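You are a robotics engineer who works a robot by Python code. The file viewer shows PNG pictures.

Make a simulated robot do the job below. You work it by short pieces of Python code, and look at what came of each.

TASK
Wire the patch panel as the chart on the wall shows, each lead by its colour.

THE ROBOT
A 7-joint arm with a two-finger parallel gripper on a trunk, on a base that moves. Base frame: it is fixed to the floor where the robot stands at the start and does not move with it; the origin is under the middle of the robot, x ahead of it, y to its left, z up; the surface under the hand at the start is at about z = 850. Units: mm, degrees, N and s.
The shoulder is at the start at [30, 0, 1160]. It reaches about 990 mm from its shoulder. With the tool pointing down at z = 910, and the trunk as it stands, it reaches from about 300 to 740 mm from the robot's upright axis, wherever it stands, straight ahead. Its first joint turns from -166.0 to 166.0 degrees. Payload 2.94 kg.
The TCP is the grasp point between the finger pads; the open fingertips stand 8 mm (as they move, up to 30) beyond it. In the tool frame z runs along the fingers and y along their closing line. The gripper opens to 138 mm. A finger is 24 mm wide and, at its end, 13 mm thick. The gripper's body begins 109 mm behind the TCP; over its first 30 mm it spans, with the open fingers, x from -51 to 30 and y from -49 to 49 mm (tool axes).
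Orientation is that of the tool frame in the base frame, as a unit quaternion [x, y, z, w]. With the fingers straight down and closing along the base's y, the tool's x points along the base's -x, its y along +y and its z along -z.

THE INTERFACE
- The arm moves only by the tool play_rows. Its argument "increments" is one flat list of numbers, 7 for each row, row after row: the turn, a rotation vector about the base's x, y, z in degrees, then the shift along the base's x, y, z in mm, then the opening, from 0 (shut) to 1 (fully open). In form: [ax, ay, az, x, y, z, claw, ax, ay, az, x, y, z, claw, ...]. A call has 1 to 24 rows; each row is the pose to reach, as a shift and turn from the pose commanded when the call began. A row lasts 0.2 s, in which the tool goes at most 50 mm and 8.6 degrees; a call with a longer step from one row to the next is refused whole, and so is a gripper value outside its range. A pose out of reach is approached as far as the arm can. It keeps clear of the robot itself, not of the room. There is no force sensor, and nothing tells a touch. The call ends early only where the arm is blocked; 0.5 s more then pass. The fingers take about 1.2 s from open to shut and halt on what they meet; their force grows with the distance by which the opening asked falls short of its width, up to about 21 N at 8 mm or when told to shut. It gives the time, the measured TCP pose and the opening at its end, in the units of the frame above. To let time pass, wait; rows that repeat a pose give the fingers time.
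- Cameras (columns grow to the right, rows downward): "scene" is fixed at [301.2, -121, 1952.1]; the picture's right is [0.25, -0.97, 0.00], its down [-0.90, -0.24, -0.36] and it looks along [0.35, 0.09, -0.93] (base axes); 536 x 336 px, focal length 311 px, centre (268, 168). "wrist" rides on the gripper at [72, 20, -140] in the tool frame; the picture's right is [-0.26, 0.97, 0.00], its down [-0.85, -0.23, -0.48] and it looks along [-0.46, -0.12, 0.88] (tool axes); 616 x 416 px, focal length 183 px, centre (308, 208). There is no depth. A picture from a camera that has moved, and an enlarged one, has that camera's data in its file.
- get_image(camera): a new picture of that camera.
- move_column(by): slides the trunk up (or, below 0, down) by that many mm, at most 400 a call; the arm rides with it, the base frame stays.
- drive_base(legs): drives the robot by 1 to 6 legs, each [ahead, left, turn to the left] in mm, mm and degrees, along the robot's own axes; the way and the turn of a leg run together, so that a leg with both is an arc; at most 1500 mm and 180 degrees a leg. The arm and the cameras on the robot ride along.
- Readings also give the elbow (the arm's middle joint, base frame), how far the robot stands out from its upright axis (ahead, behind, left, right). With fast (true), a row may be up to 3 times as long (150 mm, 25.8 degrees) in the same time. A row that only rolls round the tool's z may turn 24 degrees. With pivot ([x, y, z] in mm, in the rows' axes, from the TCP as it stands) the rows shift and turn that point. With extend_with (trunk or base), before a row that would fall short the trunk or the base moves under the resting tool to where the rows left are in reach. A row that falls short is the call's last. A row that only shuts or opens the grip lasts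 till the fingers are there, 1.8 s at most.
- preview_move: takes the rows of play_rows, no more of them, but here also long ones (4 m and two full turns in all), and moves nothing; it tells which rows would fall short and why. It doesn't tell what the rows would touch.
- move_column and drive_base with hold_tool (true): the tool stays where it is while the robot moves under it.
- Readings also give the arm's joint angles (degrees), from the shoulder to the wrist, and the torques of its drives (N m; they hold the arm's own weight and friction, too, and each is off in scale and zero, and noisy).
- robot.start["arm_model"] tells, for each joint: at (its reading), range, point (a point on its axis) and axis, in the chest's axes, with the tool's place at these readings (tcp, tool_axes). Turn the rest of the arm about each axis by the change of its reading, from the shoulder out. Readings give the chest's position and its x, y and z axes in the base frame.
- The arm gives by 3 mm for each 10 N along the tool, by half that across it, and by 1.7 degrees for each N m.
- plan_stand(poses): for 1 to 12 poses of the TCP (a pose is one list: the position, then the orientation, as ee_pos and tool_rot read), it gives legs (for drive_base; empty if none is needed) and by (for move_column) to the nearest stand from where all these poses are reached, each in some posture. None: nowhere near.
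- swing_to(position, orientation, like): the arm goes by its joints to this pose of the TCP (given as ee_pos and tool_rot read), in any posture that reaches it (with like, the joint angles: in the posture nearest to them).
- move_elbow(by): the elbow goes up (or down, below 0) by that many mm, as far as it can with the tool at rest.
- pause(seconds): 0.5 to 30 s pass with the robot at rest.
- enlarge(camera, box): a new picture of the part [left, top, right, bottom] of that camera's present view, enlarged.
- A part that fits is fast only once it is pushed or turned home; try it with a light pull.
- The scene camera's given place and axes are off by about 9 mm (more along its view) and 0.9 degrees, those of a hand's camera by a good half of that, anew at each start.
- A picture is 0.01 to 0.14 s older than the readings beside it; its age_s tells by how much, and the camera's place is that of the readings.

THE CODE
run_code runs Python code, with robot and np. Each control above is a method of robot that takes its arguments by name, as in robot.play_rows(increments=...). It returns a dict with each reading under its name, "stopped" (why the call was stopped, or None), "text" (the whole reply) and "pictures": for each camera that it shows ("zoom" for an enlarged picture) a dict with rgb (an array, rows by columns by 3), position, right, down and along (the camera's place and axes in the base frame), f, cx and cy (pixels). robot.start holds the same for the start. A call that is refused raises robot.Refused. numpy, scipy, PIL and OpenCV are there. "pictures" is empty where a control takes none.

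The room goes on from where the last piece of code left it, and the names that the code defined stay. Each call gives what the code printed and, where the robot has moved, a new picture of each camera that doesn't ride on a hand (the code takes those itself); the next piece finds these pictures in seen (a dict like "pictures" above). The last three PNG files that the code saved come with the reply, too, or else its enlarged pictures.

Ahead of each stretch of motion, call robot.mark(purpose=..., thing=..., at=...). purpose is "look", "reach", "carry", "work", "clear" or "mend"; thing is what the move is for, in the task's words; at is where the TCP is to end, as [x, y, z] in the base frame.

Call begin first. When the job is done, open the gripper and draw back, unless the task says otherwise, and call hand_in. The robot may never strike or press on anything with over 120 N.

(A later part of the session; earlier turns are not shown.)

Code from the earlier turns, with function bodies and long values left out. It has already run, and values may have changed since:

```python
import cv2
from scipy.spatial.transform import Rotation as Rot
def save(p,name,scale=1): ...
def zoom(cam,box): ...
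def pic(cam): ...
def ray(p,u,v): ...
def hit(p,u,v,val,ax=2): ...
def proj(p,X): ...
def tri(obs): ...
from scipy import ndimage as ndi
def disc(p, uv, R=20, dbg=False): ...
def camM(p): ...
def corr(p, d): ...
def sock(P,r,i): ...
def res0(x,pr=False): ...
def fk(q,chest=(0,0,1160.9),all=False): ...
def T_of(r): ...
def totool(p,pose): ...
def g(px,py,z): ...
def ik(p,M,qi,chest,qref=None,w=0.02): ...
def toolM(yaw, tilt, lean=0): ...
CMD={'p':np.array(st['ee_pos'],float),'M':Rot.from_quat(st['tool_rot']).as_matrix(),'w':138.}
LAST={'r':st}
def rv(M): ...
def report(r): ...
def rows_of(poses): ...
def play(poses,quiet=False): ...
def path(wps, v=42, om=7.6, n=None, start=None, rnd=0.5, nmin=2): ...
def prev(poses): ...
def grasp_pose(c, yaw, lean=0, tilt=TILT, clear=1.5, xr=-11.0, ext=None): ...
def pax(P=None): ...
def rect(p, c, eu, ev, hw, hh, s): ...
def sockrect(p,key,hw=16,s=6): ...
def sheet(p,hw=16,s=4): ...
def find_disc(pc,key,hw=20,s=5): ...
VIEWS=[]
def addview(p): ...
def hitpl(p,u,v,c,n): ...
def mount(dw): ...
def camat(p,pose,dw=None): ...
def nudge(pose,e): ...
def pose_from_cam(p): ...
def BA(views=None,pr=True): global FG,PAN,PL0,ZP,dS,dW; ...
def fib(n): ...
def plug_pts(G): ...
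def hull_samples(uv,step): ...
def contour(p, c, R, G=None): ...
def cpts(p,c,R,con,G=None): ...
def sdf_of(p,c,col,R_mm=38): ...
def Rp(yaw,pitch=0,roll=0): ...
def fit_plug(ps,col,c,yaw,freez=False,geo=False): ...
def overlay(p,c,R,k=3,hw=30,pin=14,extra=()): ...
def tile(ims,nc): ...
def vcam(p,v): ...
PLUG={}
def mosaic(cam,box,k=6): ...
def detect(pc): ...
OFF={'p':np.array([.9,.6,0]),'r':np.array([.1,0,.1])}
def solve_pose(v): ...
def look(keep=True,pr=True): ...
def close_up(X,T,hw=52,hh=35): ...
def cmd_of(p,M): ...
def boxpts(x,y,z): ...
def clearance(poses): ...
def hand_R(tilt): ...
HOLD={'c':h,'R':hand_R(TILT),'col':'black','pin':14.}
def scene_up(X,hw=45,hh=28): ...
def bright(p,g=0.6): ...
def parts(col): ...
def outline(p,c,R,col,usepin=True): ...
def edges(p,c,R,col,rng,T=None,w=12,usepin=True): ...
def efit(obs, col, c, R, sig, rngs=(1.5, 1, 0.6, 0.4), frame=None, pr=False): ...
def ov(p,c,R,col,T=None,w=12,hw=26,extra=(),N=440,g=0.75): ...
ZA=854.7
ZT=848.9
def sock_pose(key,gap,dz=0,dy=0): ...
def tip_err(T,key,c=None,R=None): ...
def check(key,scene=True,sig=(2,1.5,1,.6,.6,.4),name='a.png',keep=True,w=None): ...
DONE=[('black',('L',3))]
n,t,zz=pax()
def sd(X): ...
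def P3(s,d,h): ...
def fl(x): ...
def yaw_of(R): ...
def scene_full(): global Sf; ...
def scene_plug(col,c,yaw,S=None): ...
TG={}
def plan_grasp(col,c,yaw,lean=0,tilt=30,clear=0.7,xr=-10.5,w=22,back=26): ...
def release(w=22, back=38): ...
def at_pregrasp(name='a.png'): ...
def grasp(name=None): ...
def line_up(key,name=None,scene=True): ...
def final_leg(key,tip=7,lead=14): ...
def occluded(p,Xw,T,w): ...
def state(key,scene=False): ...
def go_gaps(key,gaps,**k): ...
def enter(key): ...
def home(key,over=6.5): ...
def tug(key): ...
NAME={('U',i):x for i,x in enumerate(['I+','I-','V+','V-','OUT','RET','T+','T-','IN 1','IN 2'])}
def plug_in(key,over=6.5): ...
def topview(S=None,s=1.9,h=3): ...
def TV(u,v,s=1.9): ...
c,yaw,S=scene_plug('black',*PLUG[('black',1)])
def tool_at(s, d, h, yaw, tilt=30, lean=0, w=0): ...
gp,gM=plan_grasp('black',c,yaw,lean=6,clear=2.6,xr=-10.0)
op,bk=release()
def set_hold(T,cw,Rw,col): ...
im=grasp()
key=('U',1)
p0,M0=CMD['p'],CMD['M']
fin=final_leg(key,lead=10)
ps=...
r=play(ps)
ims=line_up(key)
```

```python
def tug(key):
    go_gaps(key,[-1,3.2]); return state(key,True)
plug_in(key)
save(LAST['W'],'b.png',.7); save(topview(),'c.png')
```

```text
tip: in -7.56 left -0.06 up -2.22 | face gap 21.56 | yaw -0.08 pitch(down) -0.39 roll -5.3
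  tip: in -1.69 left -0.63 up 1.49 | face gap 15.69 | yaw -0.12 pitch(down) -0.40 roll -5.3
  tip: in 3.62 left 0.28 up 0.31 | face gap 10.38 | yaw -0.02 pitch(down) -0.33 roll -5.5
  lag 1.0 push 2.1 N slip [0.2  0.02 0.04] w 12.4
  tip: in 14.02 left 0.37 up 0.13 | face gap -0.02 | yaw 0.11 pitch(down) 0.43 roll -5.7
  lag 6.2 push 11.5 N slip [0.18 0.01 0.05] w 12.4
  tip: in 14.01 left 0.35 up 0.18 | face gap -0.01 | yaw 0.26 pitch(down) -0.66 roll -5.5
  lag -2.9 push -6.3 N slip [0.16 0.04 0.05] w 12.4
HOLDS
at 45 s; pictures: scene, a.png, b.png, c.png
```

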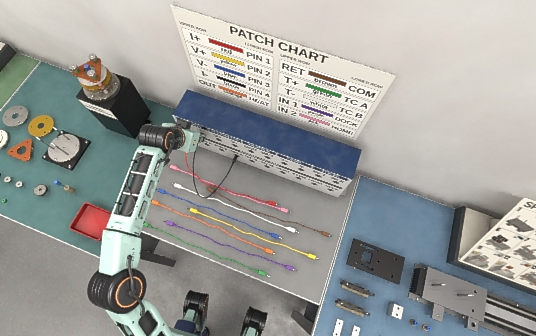

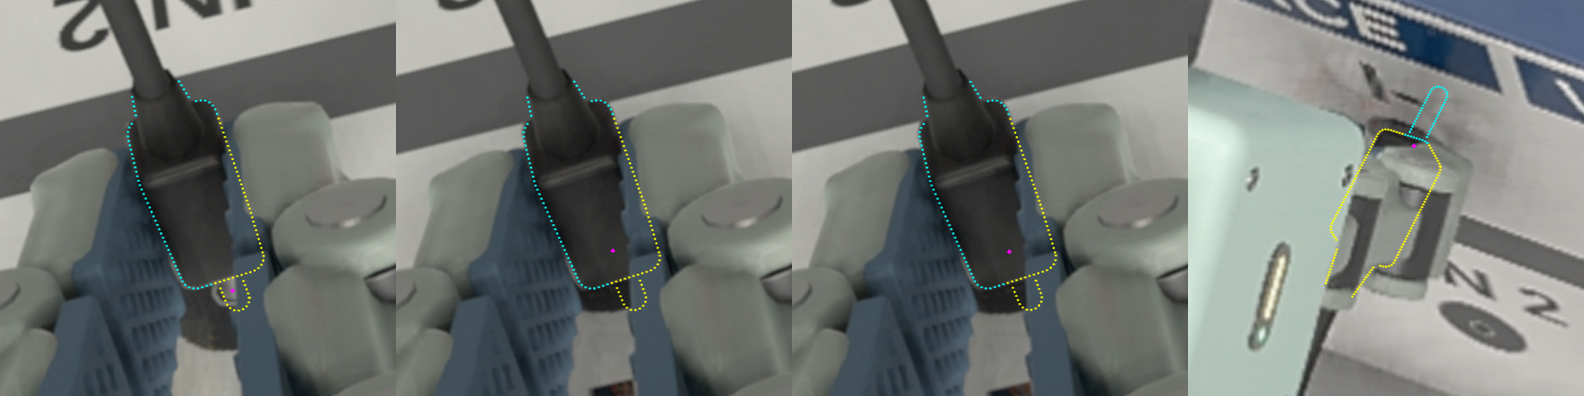

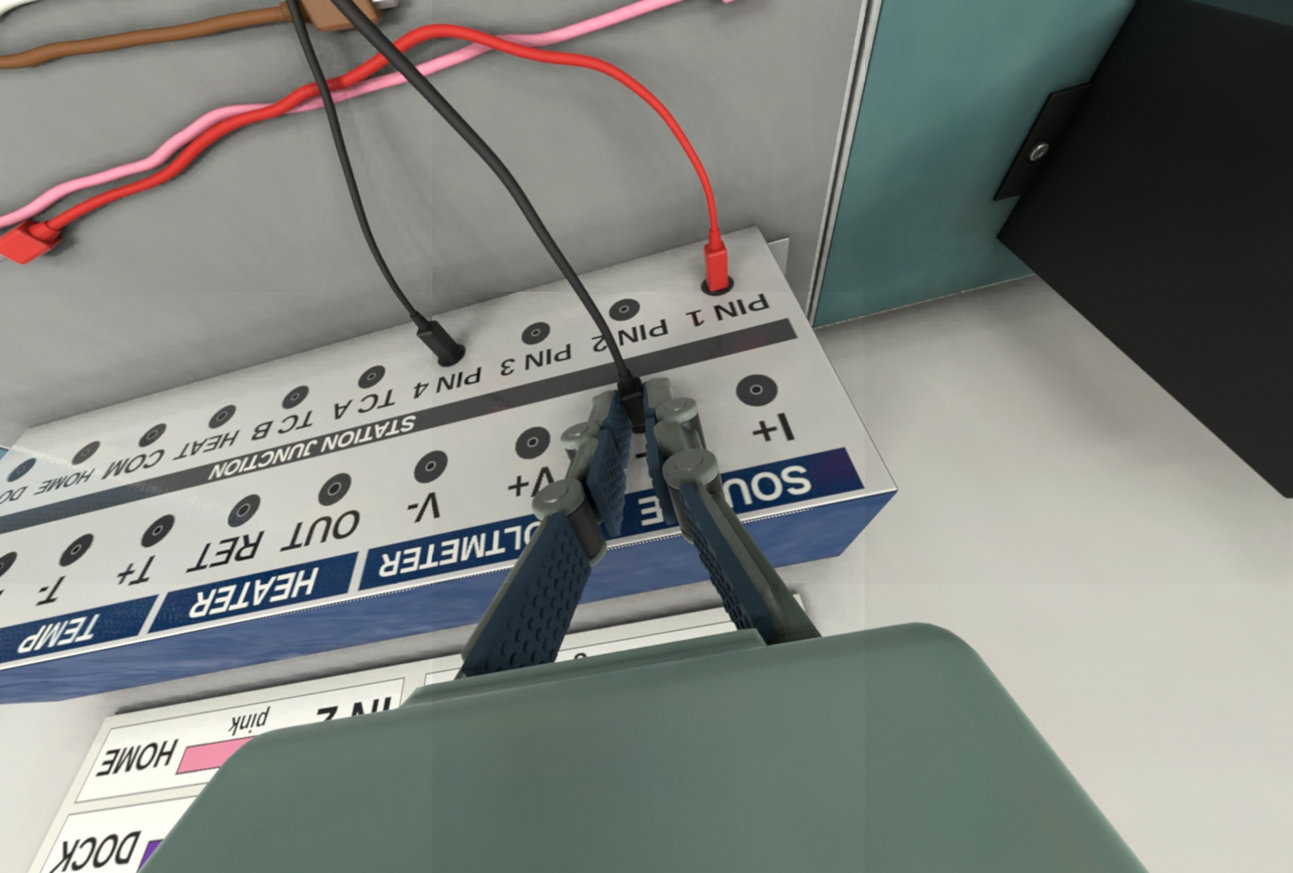

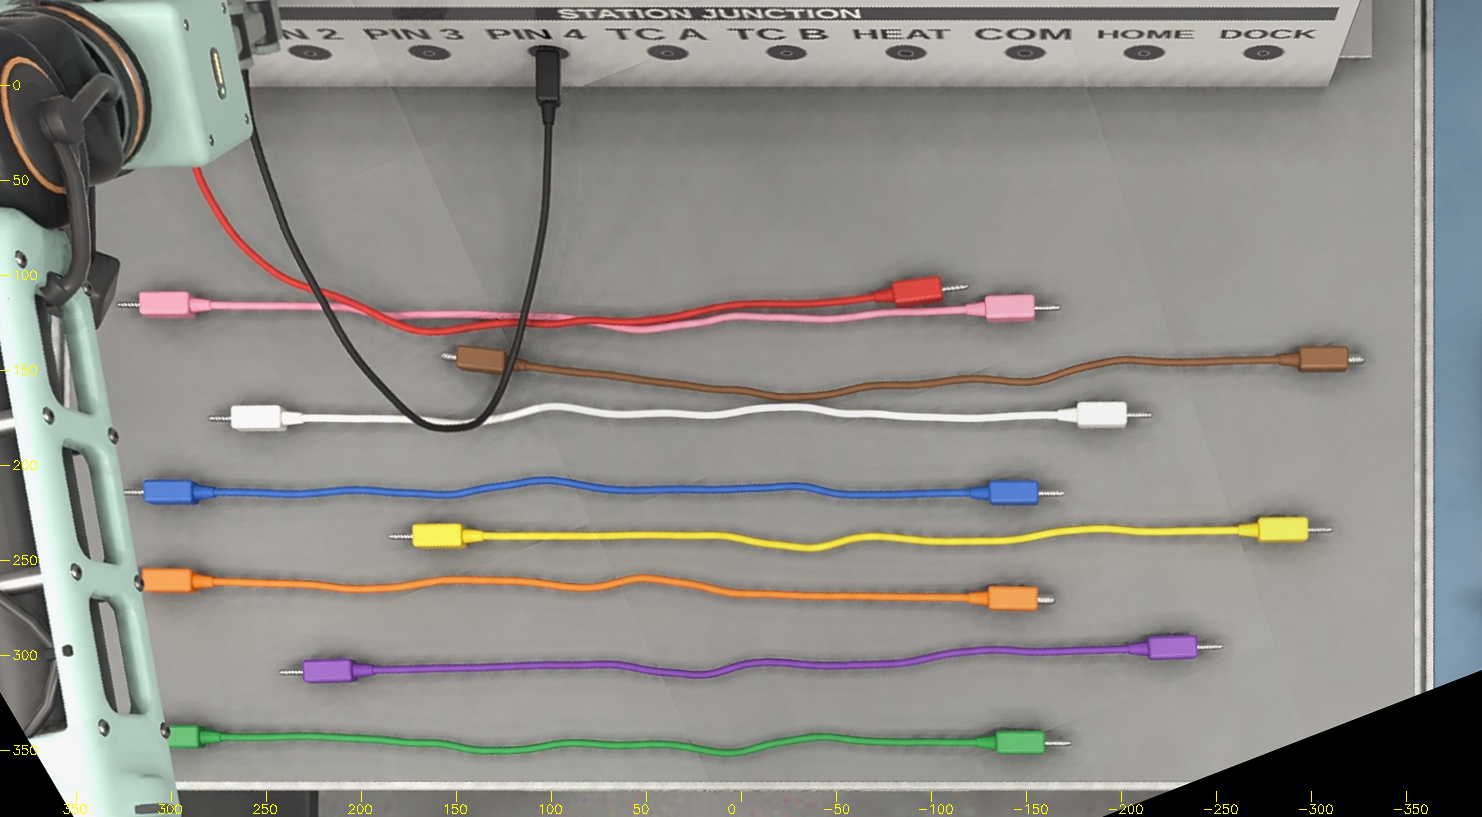

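```python
def ray_sheet(pts,W,hs=np.arange(0,141,10),name='a.png',k=.8):
    im=W['rgb'].copy()
    for (u,v) in pts:
        X=P3(390-u/1.9,v/1.9-45,3); o=Sf['position']
        for h in hs:
            Y=X+(o-X)*(h-3)/(o[2]-X[2]); q=proj(W,Y)
            cv2.circle(im,(int(q[0]),int(q[1])),3,(0,255,255) if h%50 else (255,0,255),-1)
    save(im,name,k)
Wl=LAST['W']
g=Wl['rgb'].astype(float); dark=(g.mean(2)<62)
for (u,v) in [(548,200),(540,270),(530,318),(512,362),(258,150),(285,220),(320,295),(350,345)]:
    X=P3(390-u/1.9,v/1.9-45,3); o=Sf['position']; hs=np.arange(0,140,.5); Y=X+(o-X)*((hs-3)/(o[2]-X[2]))[:,None]; q=proj(Wl,Y).astype(int)
    ok=(q[:,0]>=0)&(q[:,0]<1848)&(q[:,1]>=0)&(q[:,1]<1248); hit_=np.zeros(len(hs),bool); hit_[ok]=dark[q[ok,1],q[ok,0]]
    lab,m=ndi.label(hit_); print((u,v),[np.round(sd(Y[lab==i].mean(0))).tolist() for i in range(1,m+1)])
c,yaw,S=scene_plug('red',TV(917,291),-90)
save(ov(S,c,Rp(yaw),'red',hw=45),'b.png',1.5)
```

```text
(548, 200) [[93.0, 71.0, 38.0]]
(540, 270) [[101.0, 102.0, 22.0], [101.0, 103.0, 24.0]]
(530, 318) [[109.0, 124.0, 11.0], [108.0, 125.0, 14.0]]
(512, 362) [[119.0, 147.0, 8.0], [118.0, 148.0, 13.0]]
(258, 150) [[206.0, 75.0, 129.0]]
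(285, 220) [[198.0, 104.0, 117.0], [197.0, 105.0, 120.0]]
(320, 295) [[184.0, 137.0, 110.0], [183.0, 139.0, 114.0], [174.0, 145.0, 138.0], [174.0, 145.0, 140.0]]
(350, 345) []
 fit [-0.    0.   -0.37 -0.63 -0.63 -0.   -0.06] sd [0.05 0.05 0.52 0.16 0.09 0.05] n [139] rms 0.97
 plug red [590.15 -94.72 854.7 ] yaw -89.1 sd [-93.33 109.36   5.8 ]
at 45 s; pictures: b.png
```

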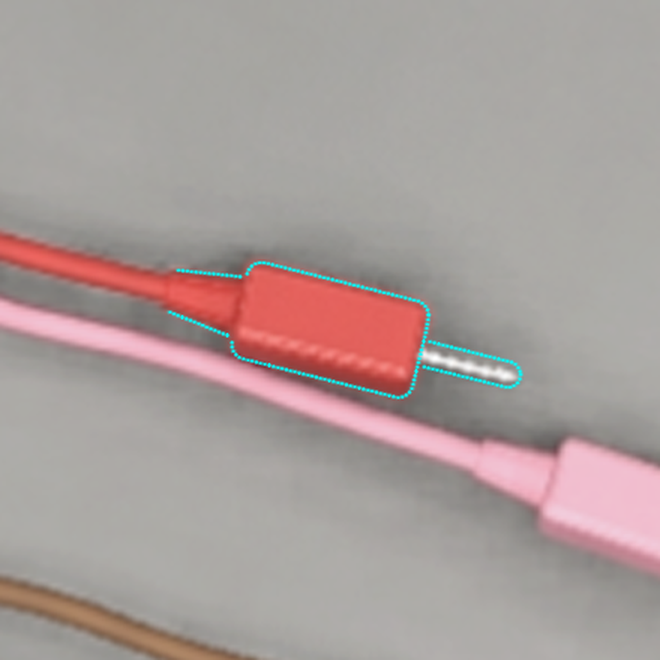

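```python
OFF0=np.array([.3,.6,-.25])
def enter(key):
    L=HOLD['pin']; T=LAST['T']; e=tip_err(T,key)
    robot.mark(purpose='work',thing=HOLD['col']+' lead into '+NAME[key],at=fl(sock_pose(key,0)[0]))
    if e[0]<-4:
        OFF['p']=OFF0+np.array([.7,.8,.5])*(OFF['p']-OFF0); o1=OFF['p'].copy()
        go_gaps(key,[L+(2-e[0])/2,L+2]); T,_=look(keep=False,pr=False); e=tip_err(T,key); LAST['tau']=LAST['r']['joint torques'][5]
        OFF['p']=o1+.75*(OFF['p']-o1)
    go_gaps(key,[L+.8,L-1.2,L-4.5])
    return state(key)
gp,gM=plan_grasp('red',c,yaw,clear=4.4,xr=-10.0,w=21)
op,bk=release()
ps=path([bk,tool_at(130,75,160,-20,w=21),tool_at(-30,100,95,-70,w=21),(TG['pre']-gM[:,2]*14,gM,21),(TG['pre'],gM,21)],start=op[0],v=44)
print(len(ps),clearance(ps)); prev(op+ps)
robot.mark(purpose='clear',thing='black lead in I-',at=fl(bk[0]))
r=play(op,quiet=True)
robot.mark(purpose='reach',thing='red lead, other plug',at=fl(gp))
r=play(ps); print(r['elbow'])
im=at_pregrasp(); save(im,'a.png',1.6); save(LAST['W'],'b.png',.7)
```

```text
14 [14. 33. 48. 57. 59. 61. 63. 66. 69. 73. 70. 66. 66. 66.]
every row is in reach
t 48.9 stop None pos [591.2 -68.4 908.1] err [1.79, -0.68, 0.05] roterr [-0.0, 0.21, -0.13] w 20.7 q [-46.4  55.2 -74.7  78.7  24.7  72.1  69.3] chest [0.2, 1.1, 960.1]
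[260.8, 194.1, 1156.6]
sockets U5 U6 L4 L5 L6 L7 L8 L9 rms 1.11 true-read [ 0.04 -0.12  0.22  0.38  2.19 -0.02] true-cmd [0.04 0.09 0.09] [2.17 1.5  0.04]
 fit [ 0.    0.   -0.56 -0.18  0.13  0.    0.16] sd [0.05 0.05 0.29 0.15 0.05 0.05] n [109] rms 0.86
 plug [590.28 -94.54 854.7 ] yaw -89.6 moved [0.13 0.18 0.  ]
at 49 s; pictures: scene, a.png, b.png
```

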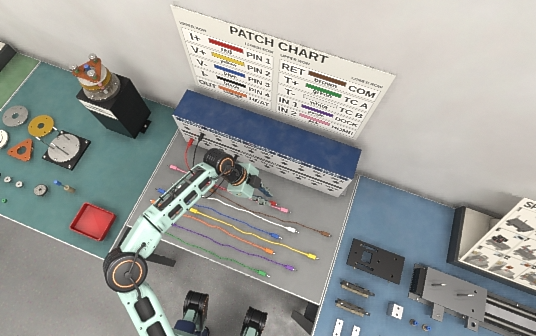

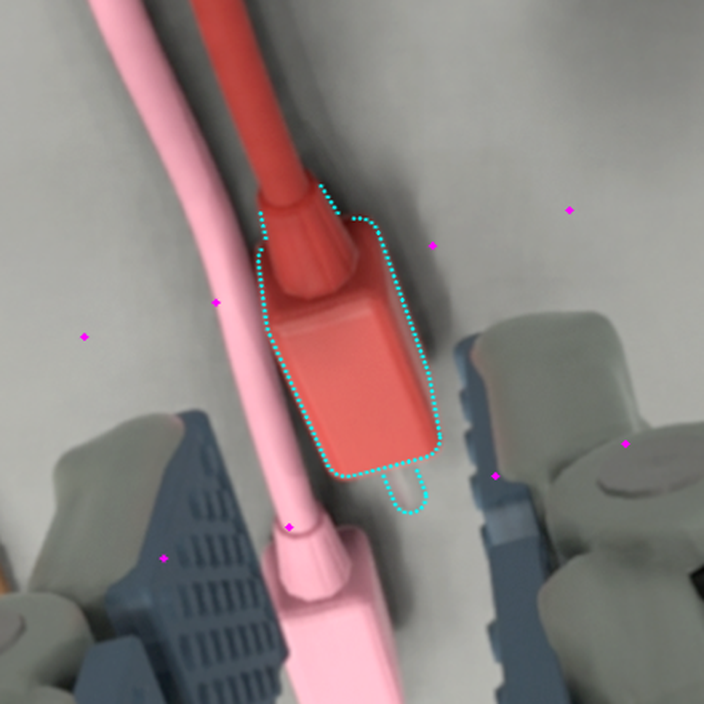

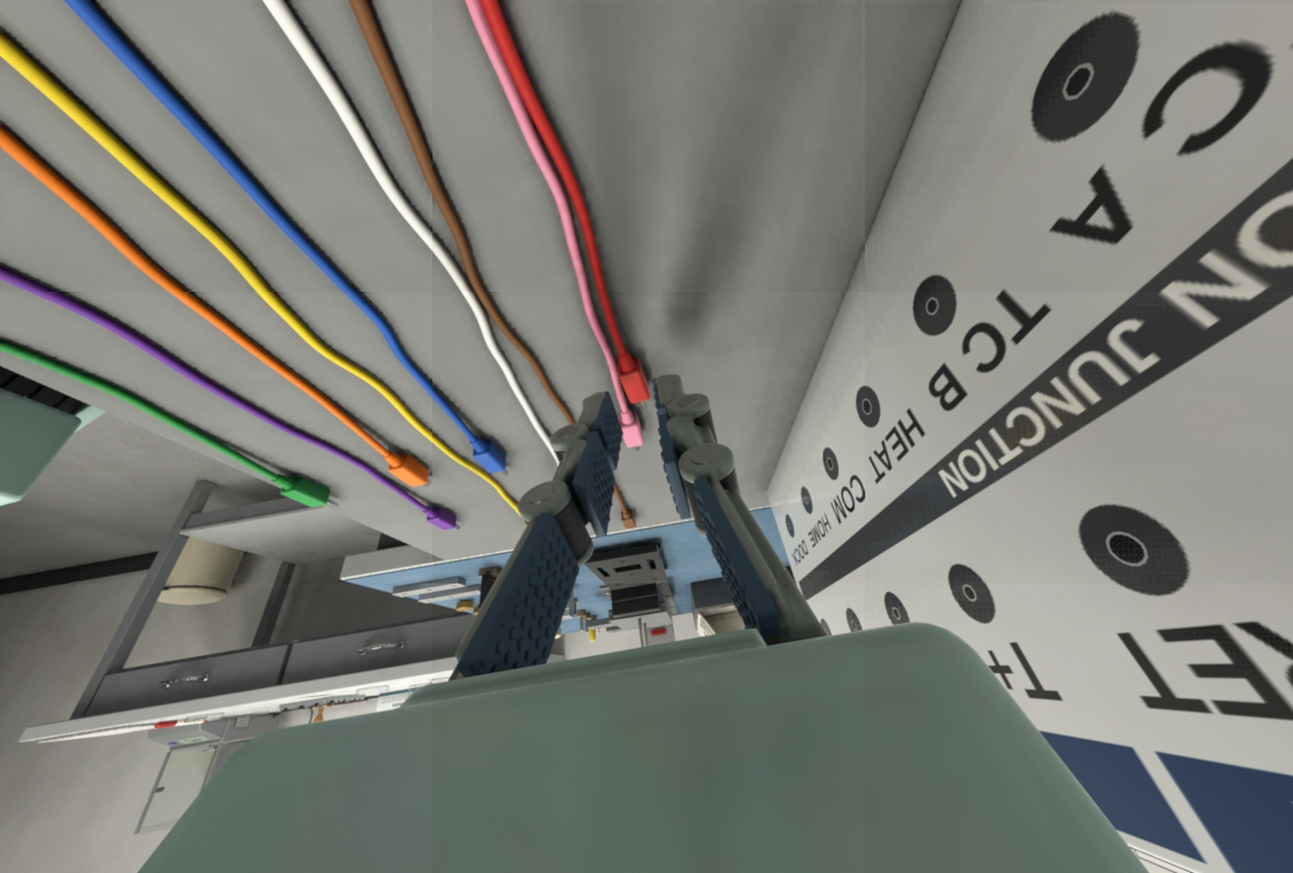

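```python
def soften(g=.55): OFF['p']=OFF0+g*(OFF['p']-OFF0)
soften(); im=grasp(); save(im,'a.png',1.6)
```

```text
t 50.5 stop None pos [590.5 -80.2 885.6] err [1.64, 0.83, 0.23] roterr [0.04, 0.09, -0.27] w 12.3 q [-45.3  56.4 -73.6  80.8  25.5  69.2  69.4] chest [0.2, 1.1, 960.1]
sockets U6 L5 L6 L7 L8 L9 rms 0.85 true-read [ 0.01  0.12  0.06 -0.42  0.86 -0.24] true-cmd [ 0.05  0.21 -0.21] [ 1.22  1.69 -0.01]
 fit [ 1.32 -0.07 -0.98  0.9  -0.35  0.1   0.09] sd [1.19 0.39 0.37 0.32 0.11 0.19] n [59] rms 0.92
 in hand [ 1.32 -0.34 34.53] tip corner height 4.5 w 12.3
at 51 s; pictures: scene, a.png
```

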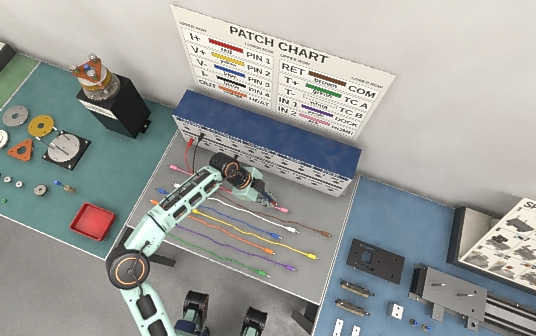

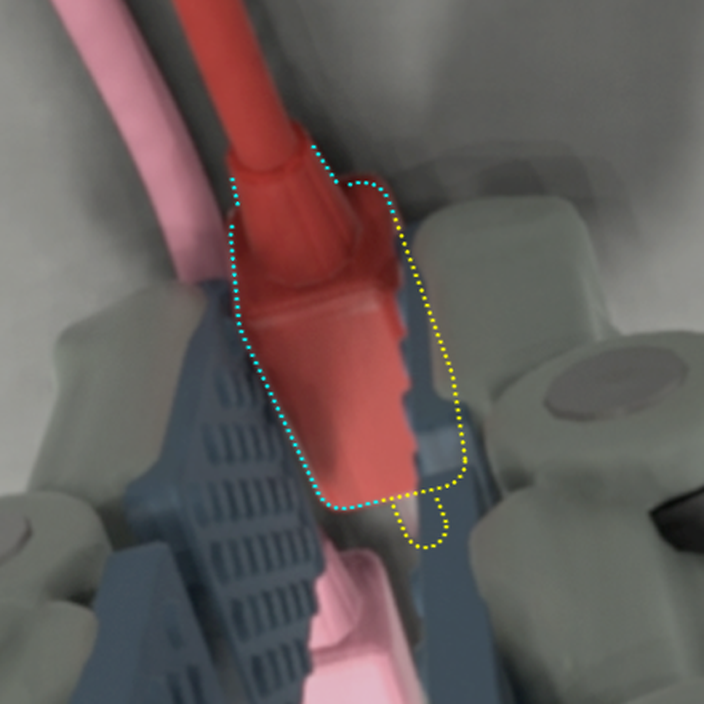

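```python
key=('U',0)
robot.mark(purpose='carry',thing='red lead to I+',at=fl(sock_pose(key,0)[0]))
p0,M0=CMD['p'],CMD['M']
ps=path([(p0+zz*24+t*3,M0,0),tool_at(-66,145,95,-90),tool_at(-22,222,145,-80),tool_at(40,262,155,-62)],v=36)
print(len(ps),clearance(ps)); r=play(ps); print(r['joint torques'])
T,Wf=look(); save(Wf,'b.png',.7); save(topview(),'c.png')
```

```text
10 [ 65.  77.  97. 124. 154. 182. 205. 222. 234. 240.]
t 53.0 stop None pos [ 446.3   66.8 1028.3] err [0.32, 0.73, -1.16] roterr [0.02, 0.1, -0.17] w 12.3 q [ -98.9   36.5 -101.4  101.9   10.1   70.8   59.9] chest [0.3, 1.1, 960.6]
[0.76, -7.87, -6.27, -7.15, -0.71, -0.36, -0.07]
sockets U2 U3 U4 U5 U6 U7 U8 L1 L2 L3 L4 L5 L6 L7 L8 rms 1.77 true-read [ 0.05 -0.05 -0.08 -0.56  1.71 -0.16] true-cmd [ 0.07  0.05 -0.25] [-0.24  2.44 -1.32]
at 53 s; pictures: scene, b.png, c.png
```

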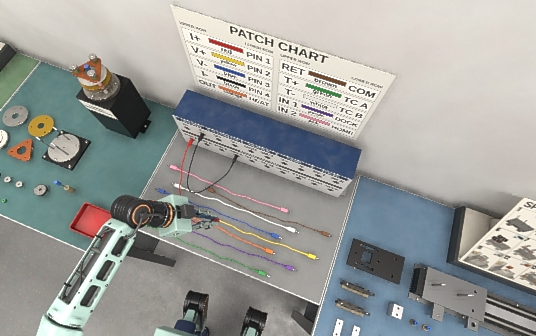

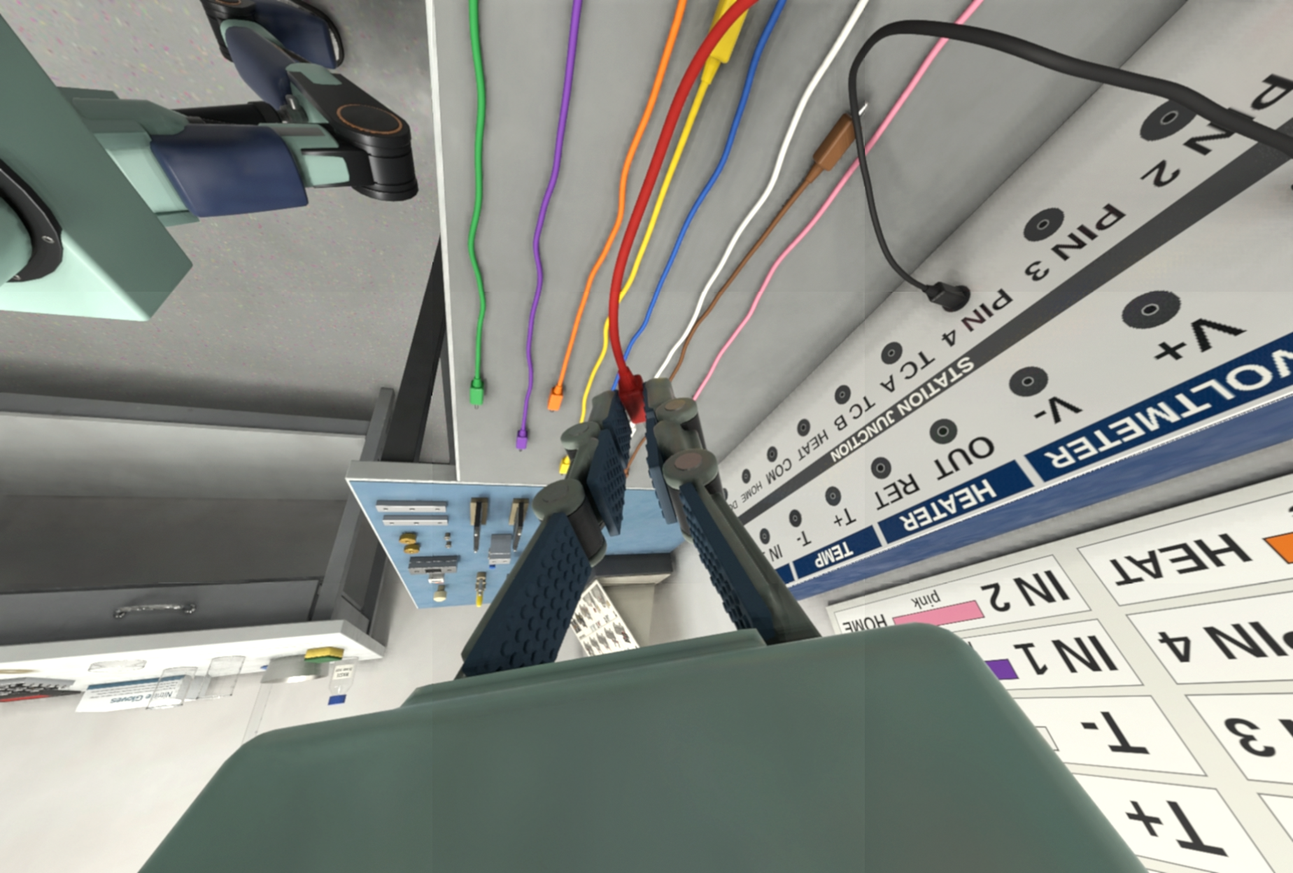

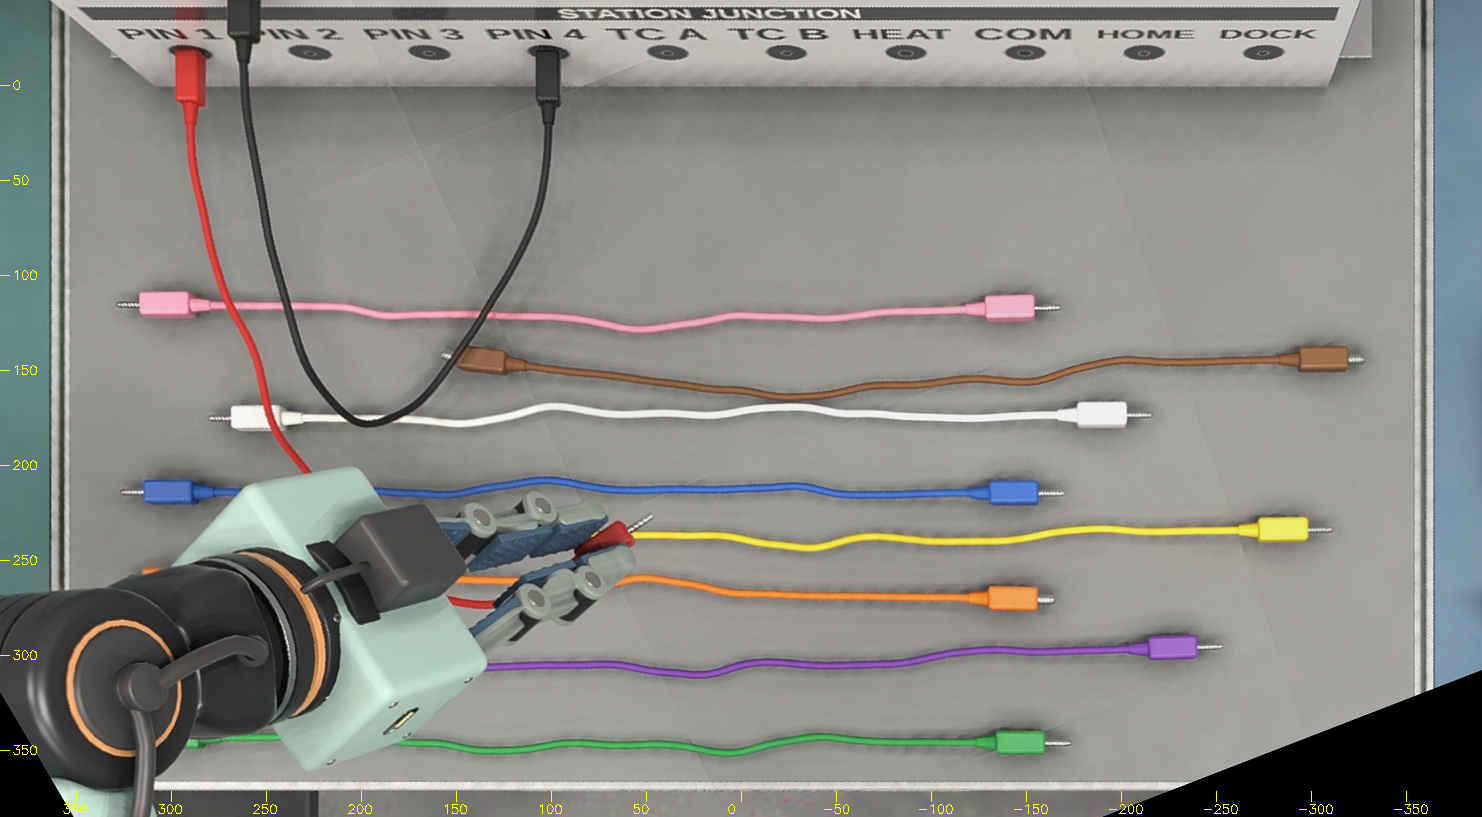

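```python
VIEWS.pop()
STORE=[]
_detect=detect
def detect(pc):
    o=_detect(pc); return {k:v for k,v in o.items() if k not in [d[1] for d in DONE]}
fin=final_leg(key,lead=10)
ps=path([tool_at(150,235,168,-36),tool_at(250,130,160,-10),fin[0]],v=40)+[fin[1]]
print(len(ps),clearance(ps)); prev(ps); r=play(ps); print(r['elbow'])
ims=line_up(key); STORE.append(LAST['W']); save(tile(ims,3),'a.png'); save(LAST['W'],'b.png',.7)
```

```text
12 [236. 229. 222. 211. 191. 165. 138. 109.  75.  47.  34.  24.]
every row is in reach
t 56.1 stop None pos [ 688.4  259.3 1012.8] err [0.94, -0.83, -1.71] roterr [0.34, 0.09, 0.12] w 12.3 q [-53.   44.7 -55.5  57.1  27.7  64.1  16.2] chest [0.1, 1.1, 960.6]
[213.9, 196.6, 1204.5]
sockets U2 U3 U4 U5 U6 U7 L1 L2 L4 L5 L6 L7 L8 L9 rms 0.79 true-read [-0.05  0.06 -0.1  -0.8   1.75 -0.36] true-cmd [0.29 0.15 0.02] [ 0.14  0.92 -2.07]
 fit [-0.01 -0.33  0.41 -0.21  0.01 -0.08  0.03] sd [1.1  0.92 0.41 0.28 0.11 0.2 ] n [62] rms 0.88
  tip: in -7.50 left 0.65 up -1.87 | face gap 21.50 | yaw 0.41 pitch(down) -0.16 roll 1.7
  tau6 -0.97
at 56 s; pictures: scene, a.png, b.png
```

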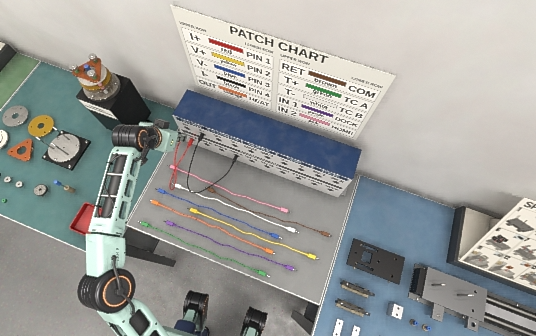

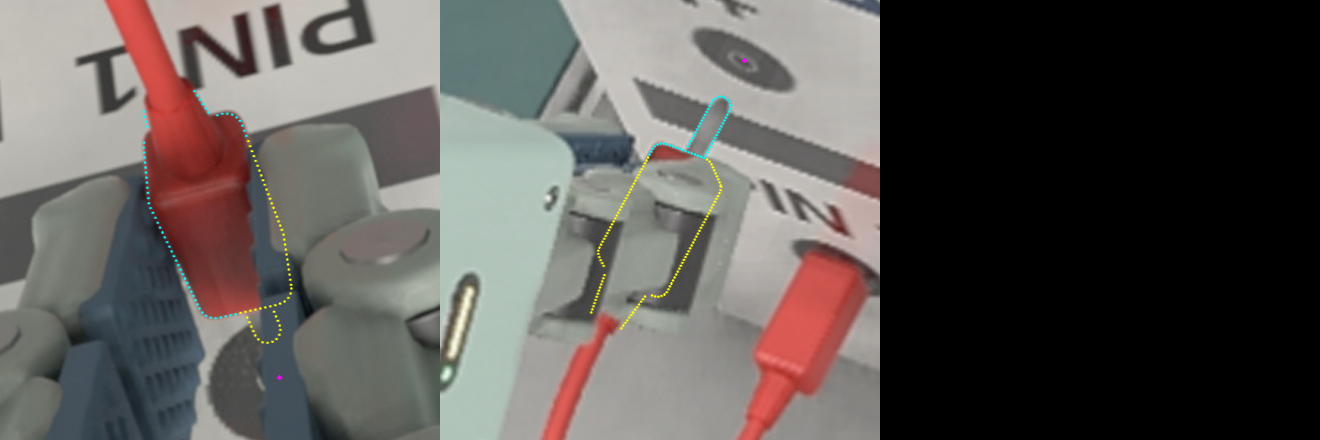

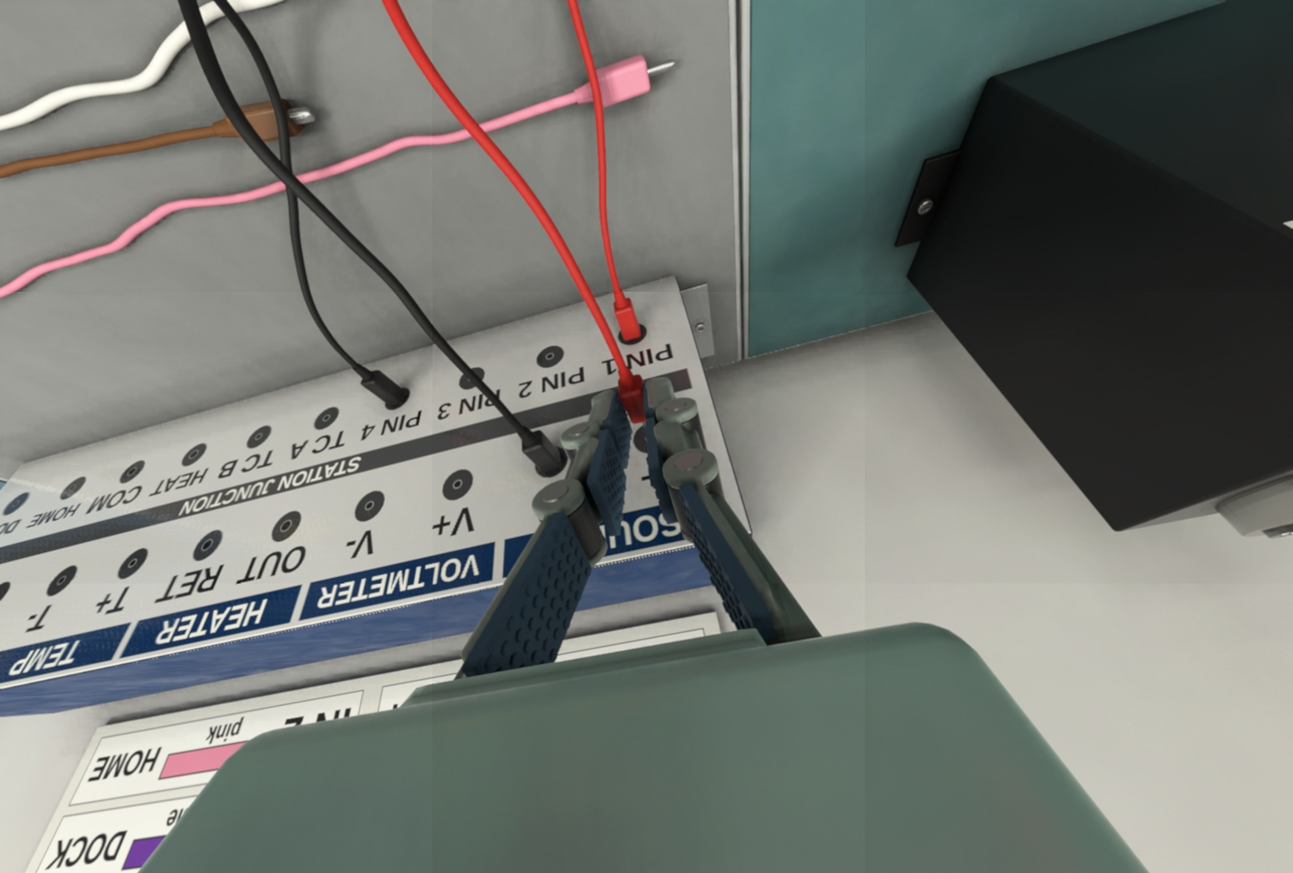

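```python
def enter(key):
    L=HOLD['pin']; T=LAST['T']; e=tip_err(T,key)
    robot.mark(purpose='work',thing=HOLD['col']+' lead into '+NAME[key],at=fl(sock_pose(key,0)[0]))
    if e[0]<-4:
        OFF['p']=OFF0+np.array([.7,.7,.3])*(OFF['p']-OFF0); o1=OFF['p'].copy()
        go_gaps(key,[L+(2-e[0])/2,L+2]); T,_=look(keep=False,pr=False); e=tip_err(T,key); LAST['tau']=LAST['r']['joint torques'][5]
        OFF['p']=o1+.7*(OFF['p']-o1)
    go_gaps(key,[L+.8,L-1.2,L-4.5])
    return state(key)
plug_in(key)
save(topview(),'c.png')
```

```text
tip: in -7.50 left 0.65 up -1.87 | face gap 21.50 | yaw 0.41 pitch(down) -0.16 roll 1.7
  tip: in -1.76 left 0.29 up 0.30 | face gap 15.76 | yaw -0.13 pitch(down) -0.38 roll 1.2
  tip: in 2.95 left 0.08 up 0.20 | face gap 11.05 | yaw 0.21 pitch(down) -0.91 roll 0.6
  lag 1.5 push 0.1 N slip [ 0.11 -0.05  0.08] w 12.3
  tip: in 14.20 left -0.18 up 0.18 | face gap -0.20 | yaw -0.22 pitch(down) 0.03 roll 1.8
  lag 5.9 push 11.5 N slip [ 0.19 -0.07  0.08] w 12.3
  tip: in 14.18 left -0.23 up 0.27 | face gap -0.18 | yaw -0.04 pitch(down) -1.16 roll 1.8
  lag -3.1 push -6.9 N slip [ 0.2  -0.02  0.08] w 11.6
HOLDS
at 60 s; pictures: scene, a.png, c.png
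```

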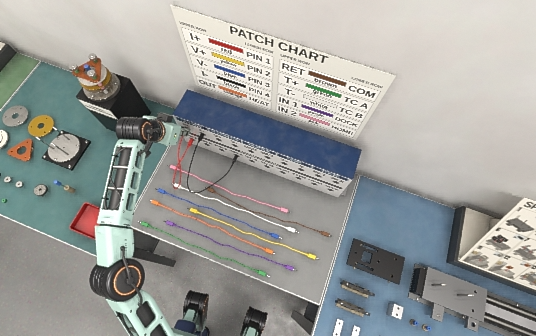

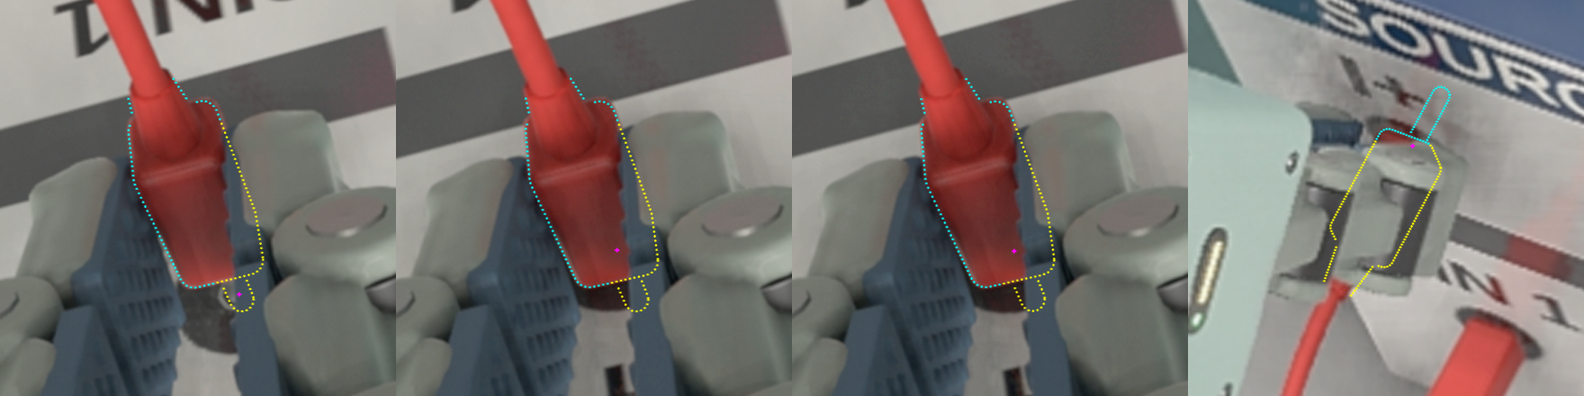

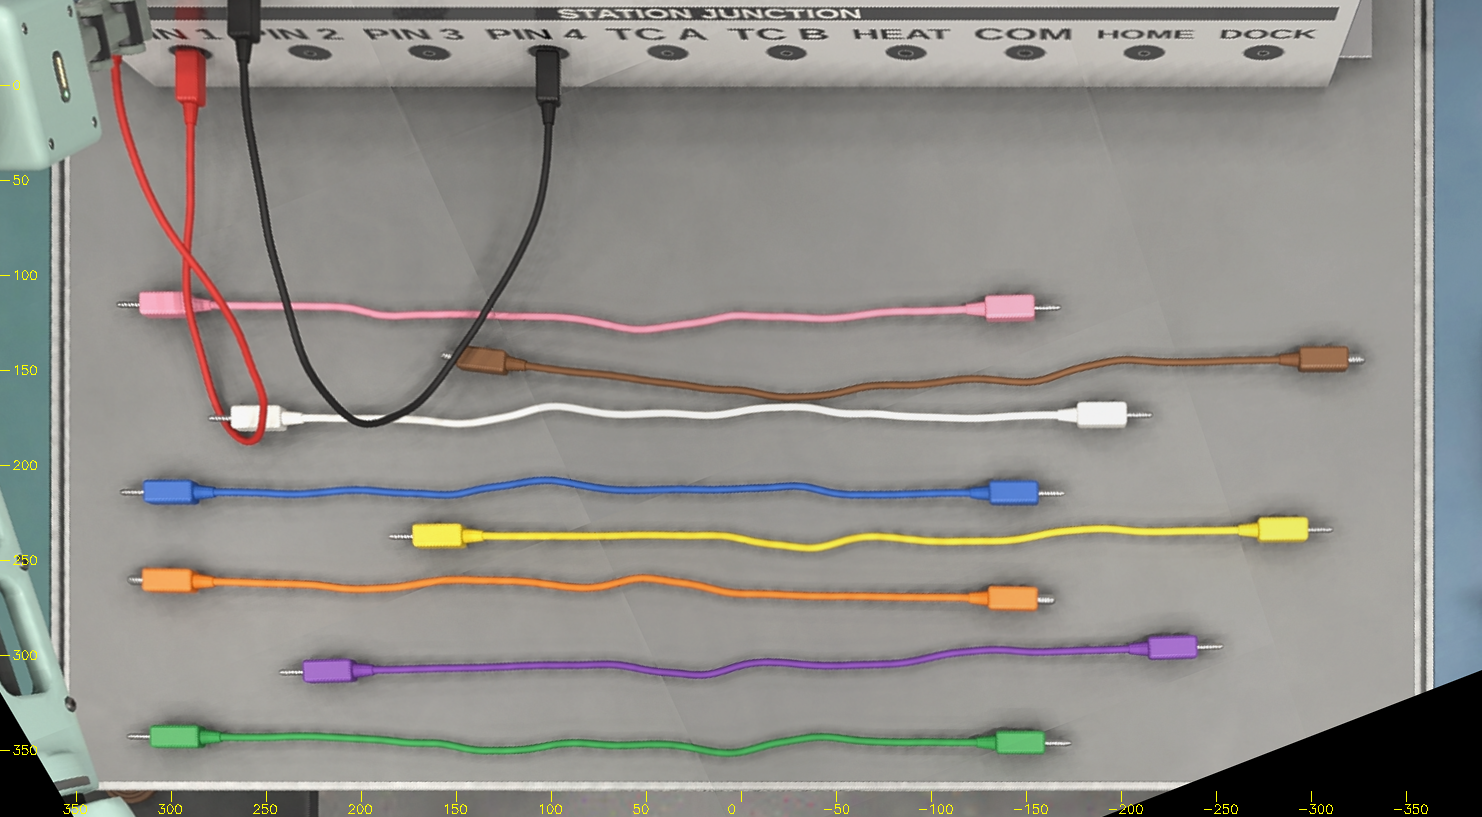

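```python
def tug(key):
    go_gaps(key,[-1,2.6]); return state(key,True)
def reach(col,c,yaw,via,thing,lead=14,relw=22,back=38,v=44,**k):
    prevcol,prevkey=DONE[-1]; op,bk=release(relw,back)
    gp,gM=plan_grasp(col,c,yaw,**k); w=TG['w']
    ps=path([bk]+[(p,M,w) for p,M,_ in via]+[(TG['pre']-gM[:,2]*lead,gM,w),(TG['pre'],gM,w)],start=op[0],v=v)
    cl=clearance(ps); print(len(ps),cl); pv=robot.preview_move(increments=rows_of((op+ps)[:24]))['text']; print(pv)
    assert cl.min()>4 and pv.startswith('every row')
    robot.mark(purpose='clear',thing=prevcol+' lead in '+NAME[prevkey],at=fl(bk[0]))
    play(op,quiet=True)
    robot.mark(purpose='reach',thing=thing,at=fl(gp))
    r=play(ps); print('elbow',r['elbow'])
    im=at_pregrasp(); STORE.append(LAST['W']); save(im,'a.png',1.3); save(LAST['W'],'b.png',.6)
c,yaw,S=scene_plug('pink',TV(1010,307),-96)
reach('pink',c,yaw,[tool_at(200,80,175,-16),tool_at(80,100,150,-45),tool_at(-70,115,85,-80)],'pink lead, right plug',clear=1.3)
```

```text
fit [-0.    0.   -0.12 -0.41 -0.46 -0.   -0.04] sd [0.05 0.05 0.58 0.17 0.09 0.05] n [138] rms 0.85
 plug pink [ 576.43 -142.01  854.7 ] yaw -94.5 sd [-141.8   118.02    5.8 ]
15 [15. 37. 55. 65. 68. 72. 75. 77. 79. 82. 85. 78. 72. 71. 70.]
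every row is in reach
t 63.8 stop None pos [ 578.7 -114.6  905.7] err [0.35, -0.01, 0.75] roterr [0.16, -0.04, 0.02] w 22.5 q [-42.4  56.3 -76.5  80.   26.6  72.   68.6] chest [0.6, -0.9, 960.1]
elbow [275.7, 179.5, 1154.7]
sockets U6 U7 L5 L6 L7 L8 L9 rms 1.00 true-read [ 0.05  0.06 -0.06  0.68  0.5  -1.4 ] true-cmd [ 0.21  0.02 -0.05] [ 1.03  0.48 -0.65]
 fit [ 0.   -0.   -0.16  0.02  0.18  0.    0.19] sd [0.05 0.05 0.27 0.16 0.04 0.05] n [109] rms 0.71
 plug [ 576.6  -142.04  854.7 ] yaw -94.7 moved [ 0.18 -0.04  0.  ]
at 64 s; pictures: scene, a.png, b.png
```

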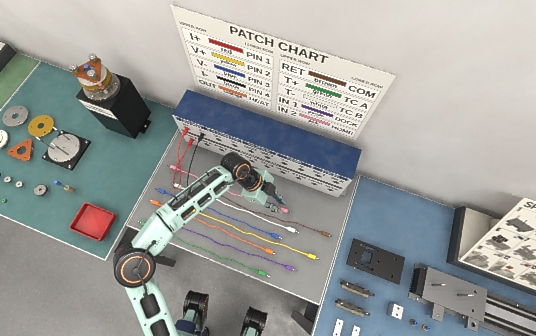

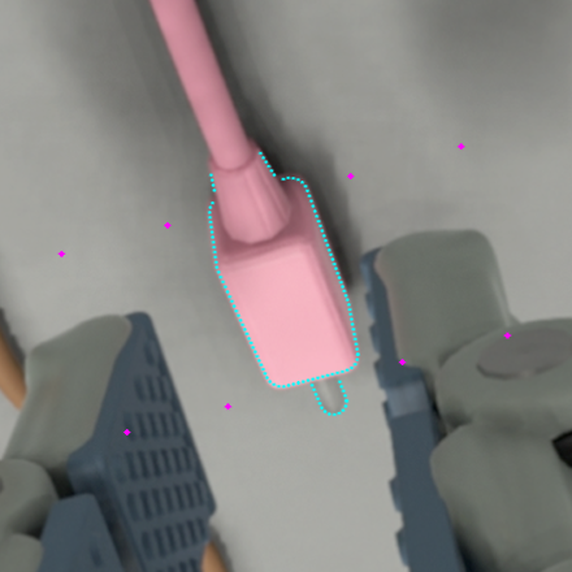

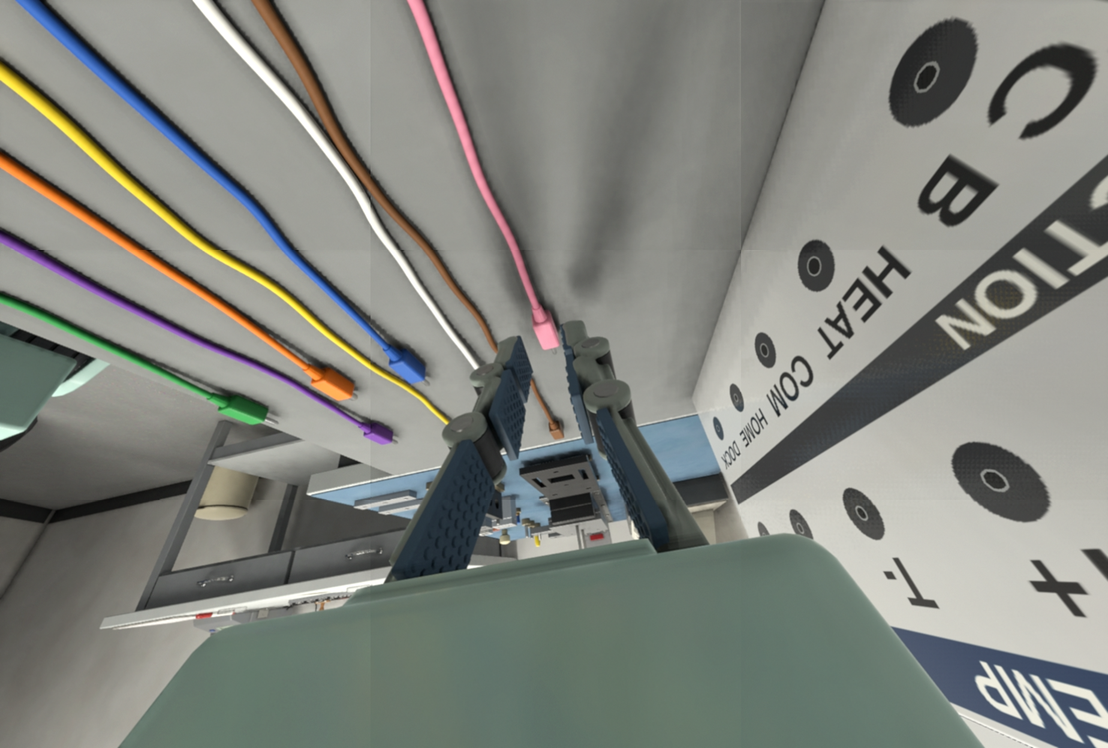

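```python
def carry(key,via,v=38,lift=20,top=True,lead=10):
    assert 10.5<LAST['r']['width']<13.5
    robot.mark(purpose='carry',thing=HOLD['col']+' lead to '+NAME[key],at=fl(sock_pose(key,0)[0]))
    p0,M0=CMD['p'],CMD['M']; fin=final_leg(key,lead=lead)
    ps=path(([(p0+zz*lift,M0,0)] if lift else [])+list(via)+[fin[0]],v=v)+[fin[1]]
    cl=clearance(ps); print(len(ps),cl); pv=robot.preview_move(increments=rows_of(ps[:24]))['text']; print(pv)
    assert cl.min()>4 and pv.startswith('every row')
    r=play(ps); print('elbow',r['elbow'])
    ims=line_up(key); STORE.append(LAST['W']); save(tile(ims,2),'a.png'); save(LAST['W'],'b.png',.6)
    if top: save(topview(),'c.png',.8)
soften(); im=grasp()
key=('U',9)
carry(key,[tool_at(-215,115,45,-86),tool_at(-280,100,90,-55),tool_at(-280,68,128,-15)],lift=14)
```

```text
t 65.4 stop None pos [ 577.  -126.9  881.8] err [-0.14, 0.62, -0.85] roterr [-0.15, -0.05, -0.03] w 12.0 q [-41.8  57.4 -75.4  82.5  27.2  68.4  68.1] chest [0.6, -0.9, 960.1]
sockets U7 L6 L7 L8 L9 rms 0.91 true-read [ 0.02 -0.04  0.19  0.81  0.8   0.48] true-cmd [-0.13 -0.09  0.16] [ 0.67  1.42 -0.36]
 fit [-0.38 -0.09 -0.13 -0.2  -0.43  0.01  0.07] sd [1.09 0.39 0.45 0.34 0.13 0.19] n [57] rms 0.89
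 in hand [ 0.29 -0.43 31.77] tip corner height 1.4 w 12.0
16 [70. 70. 71. 72. 74. 78. 78. 74. 69. 64. 60. 56. 49. 39. 34. 24.]
every row is in reach
t 69.1 stop None pos [ 631.4 -276.9 1010.6] err [0.6, 0.38, -0.92] roterr [-0.12, -0.06, -0.02] w 12.0 q [  4.5  29.  -38.3  75.1  38.1  58.1 -43.3] chest [0.0, -0.0, 960.2]
elbow [224.0, -35.8, 1262.0]
sockets U4 U5 U6 U7 U8 L4 L5 L6 L7 L8 L9 rms 0.74 true-read [ 0.05 -0.09  0.11 -0.18  0.69 -0.1 ] true-cmd [-0.07 -0.14  0.09] [ 0.42  1.07 -1.02]
 fit [-0.33 -0.53 -0.27 -0.11 -0.07 -0.04  0.01] sd [1.09 0.99 0.47 0.29 0.13 0.21] n [59] rms 0.94
  tip: in -6.97 left 0.34 up -0.45 | face gap 20.97 | yaw -0.17 pitch(down) -0.68 roll -0.9
  tau6 -0.68
at 69 s; pictures: scene, a.png, b.png, c.png
```

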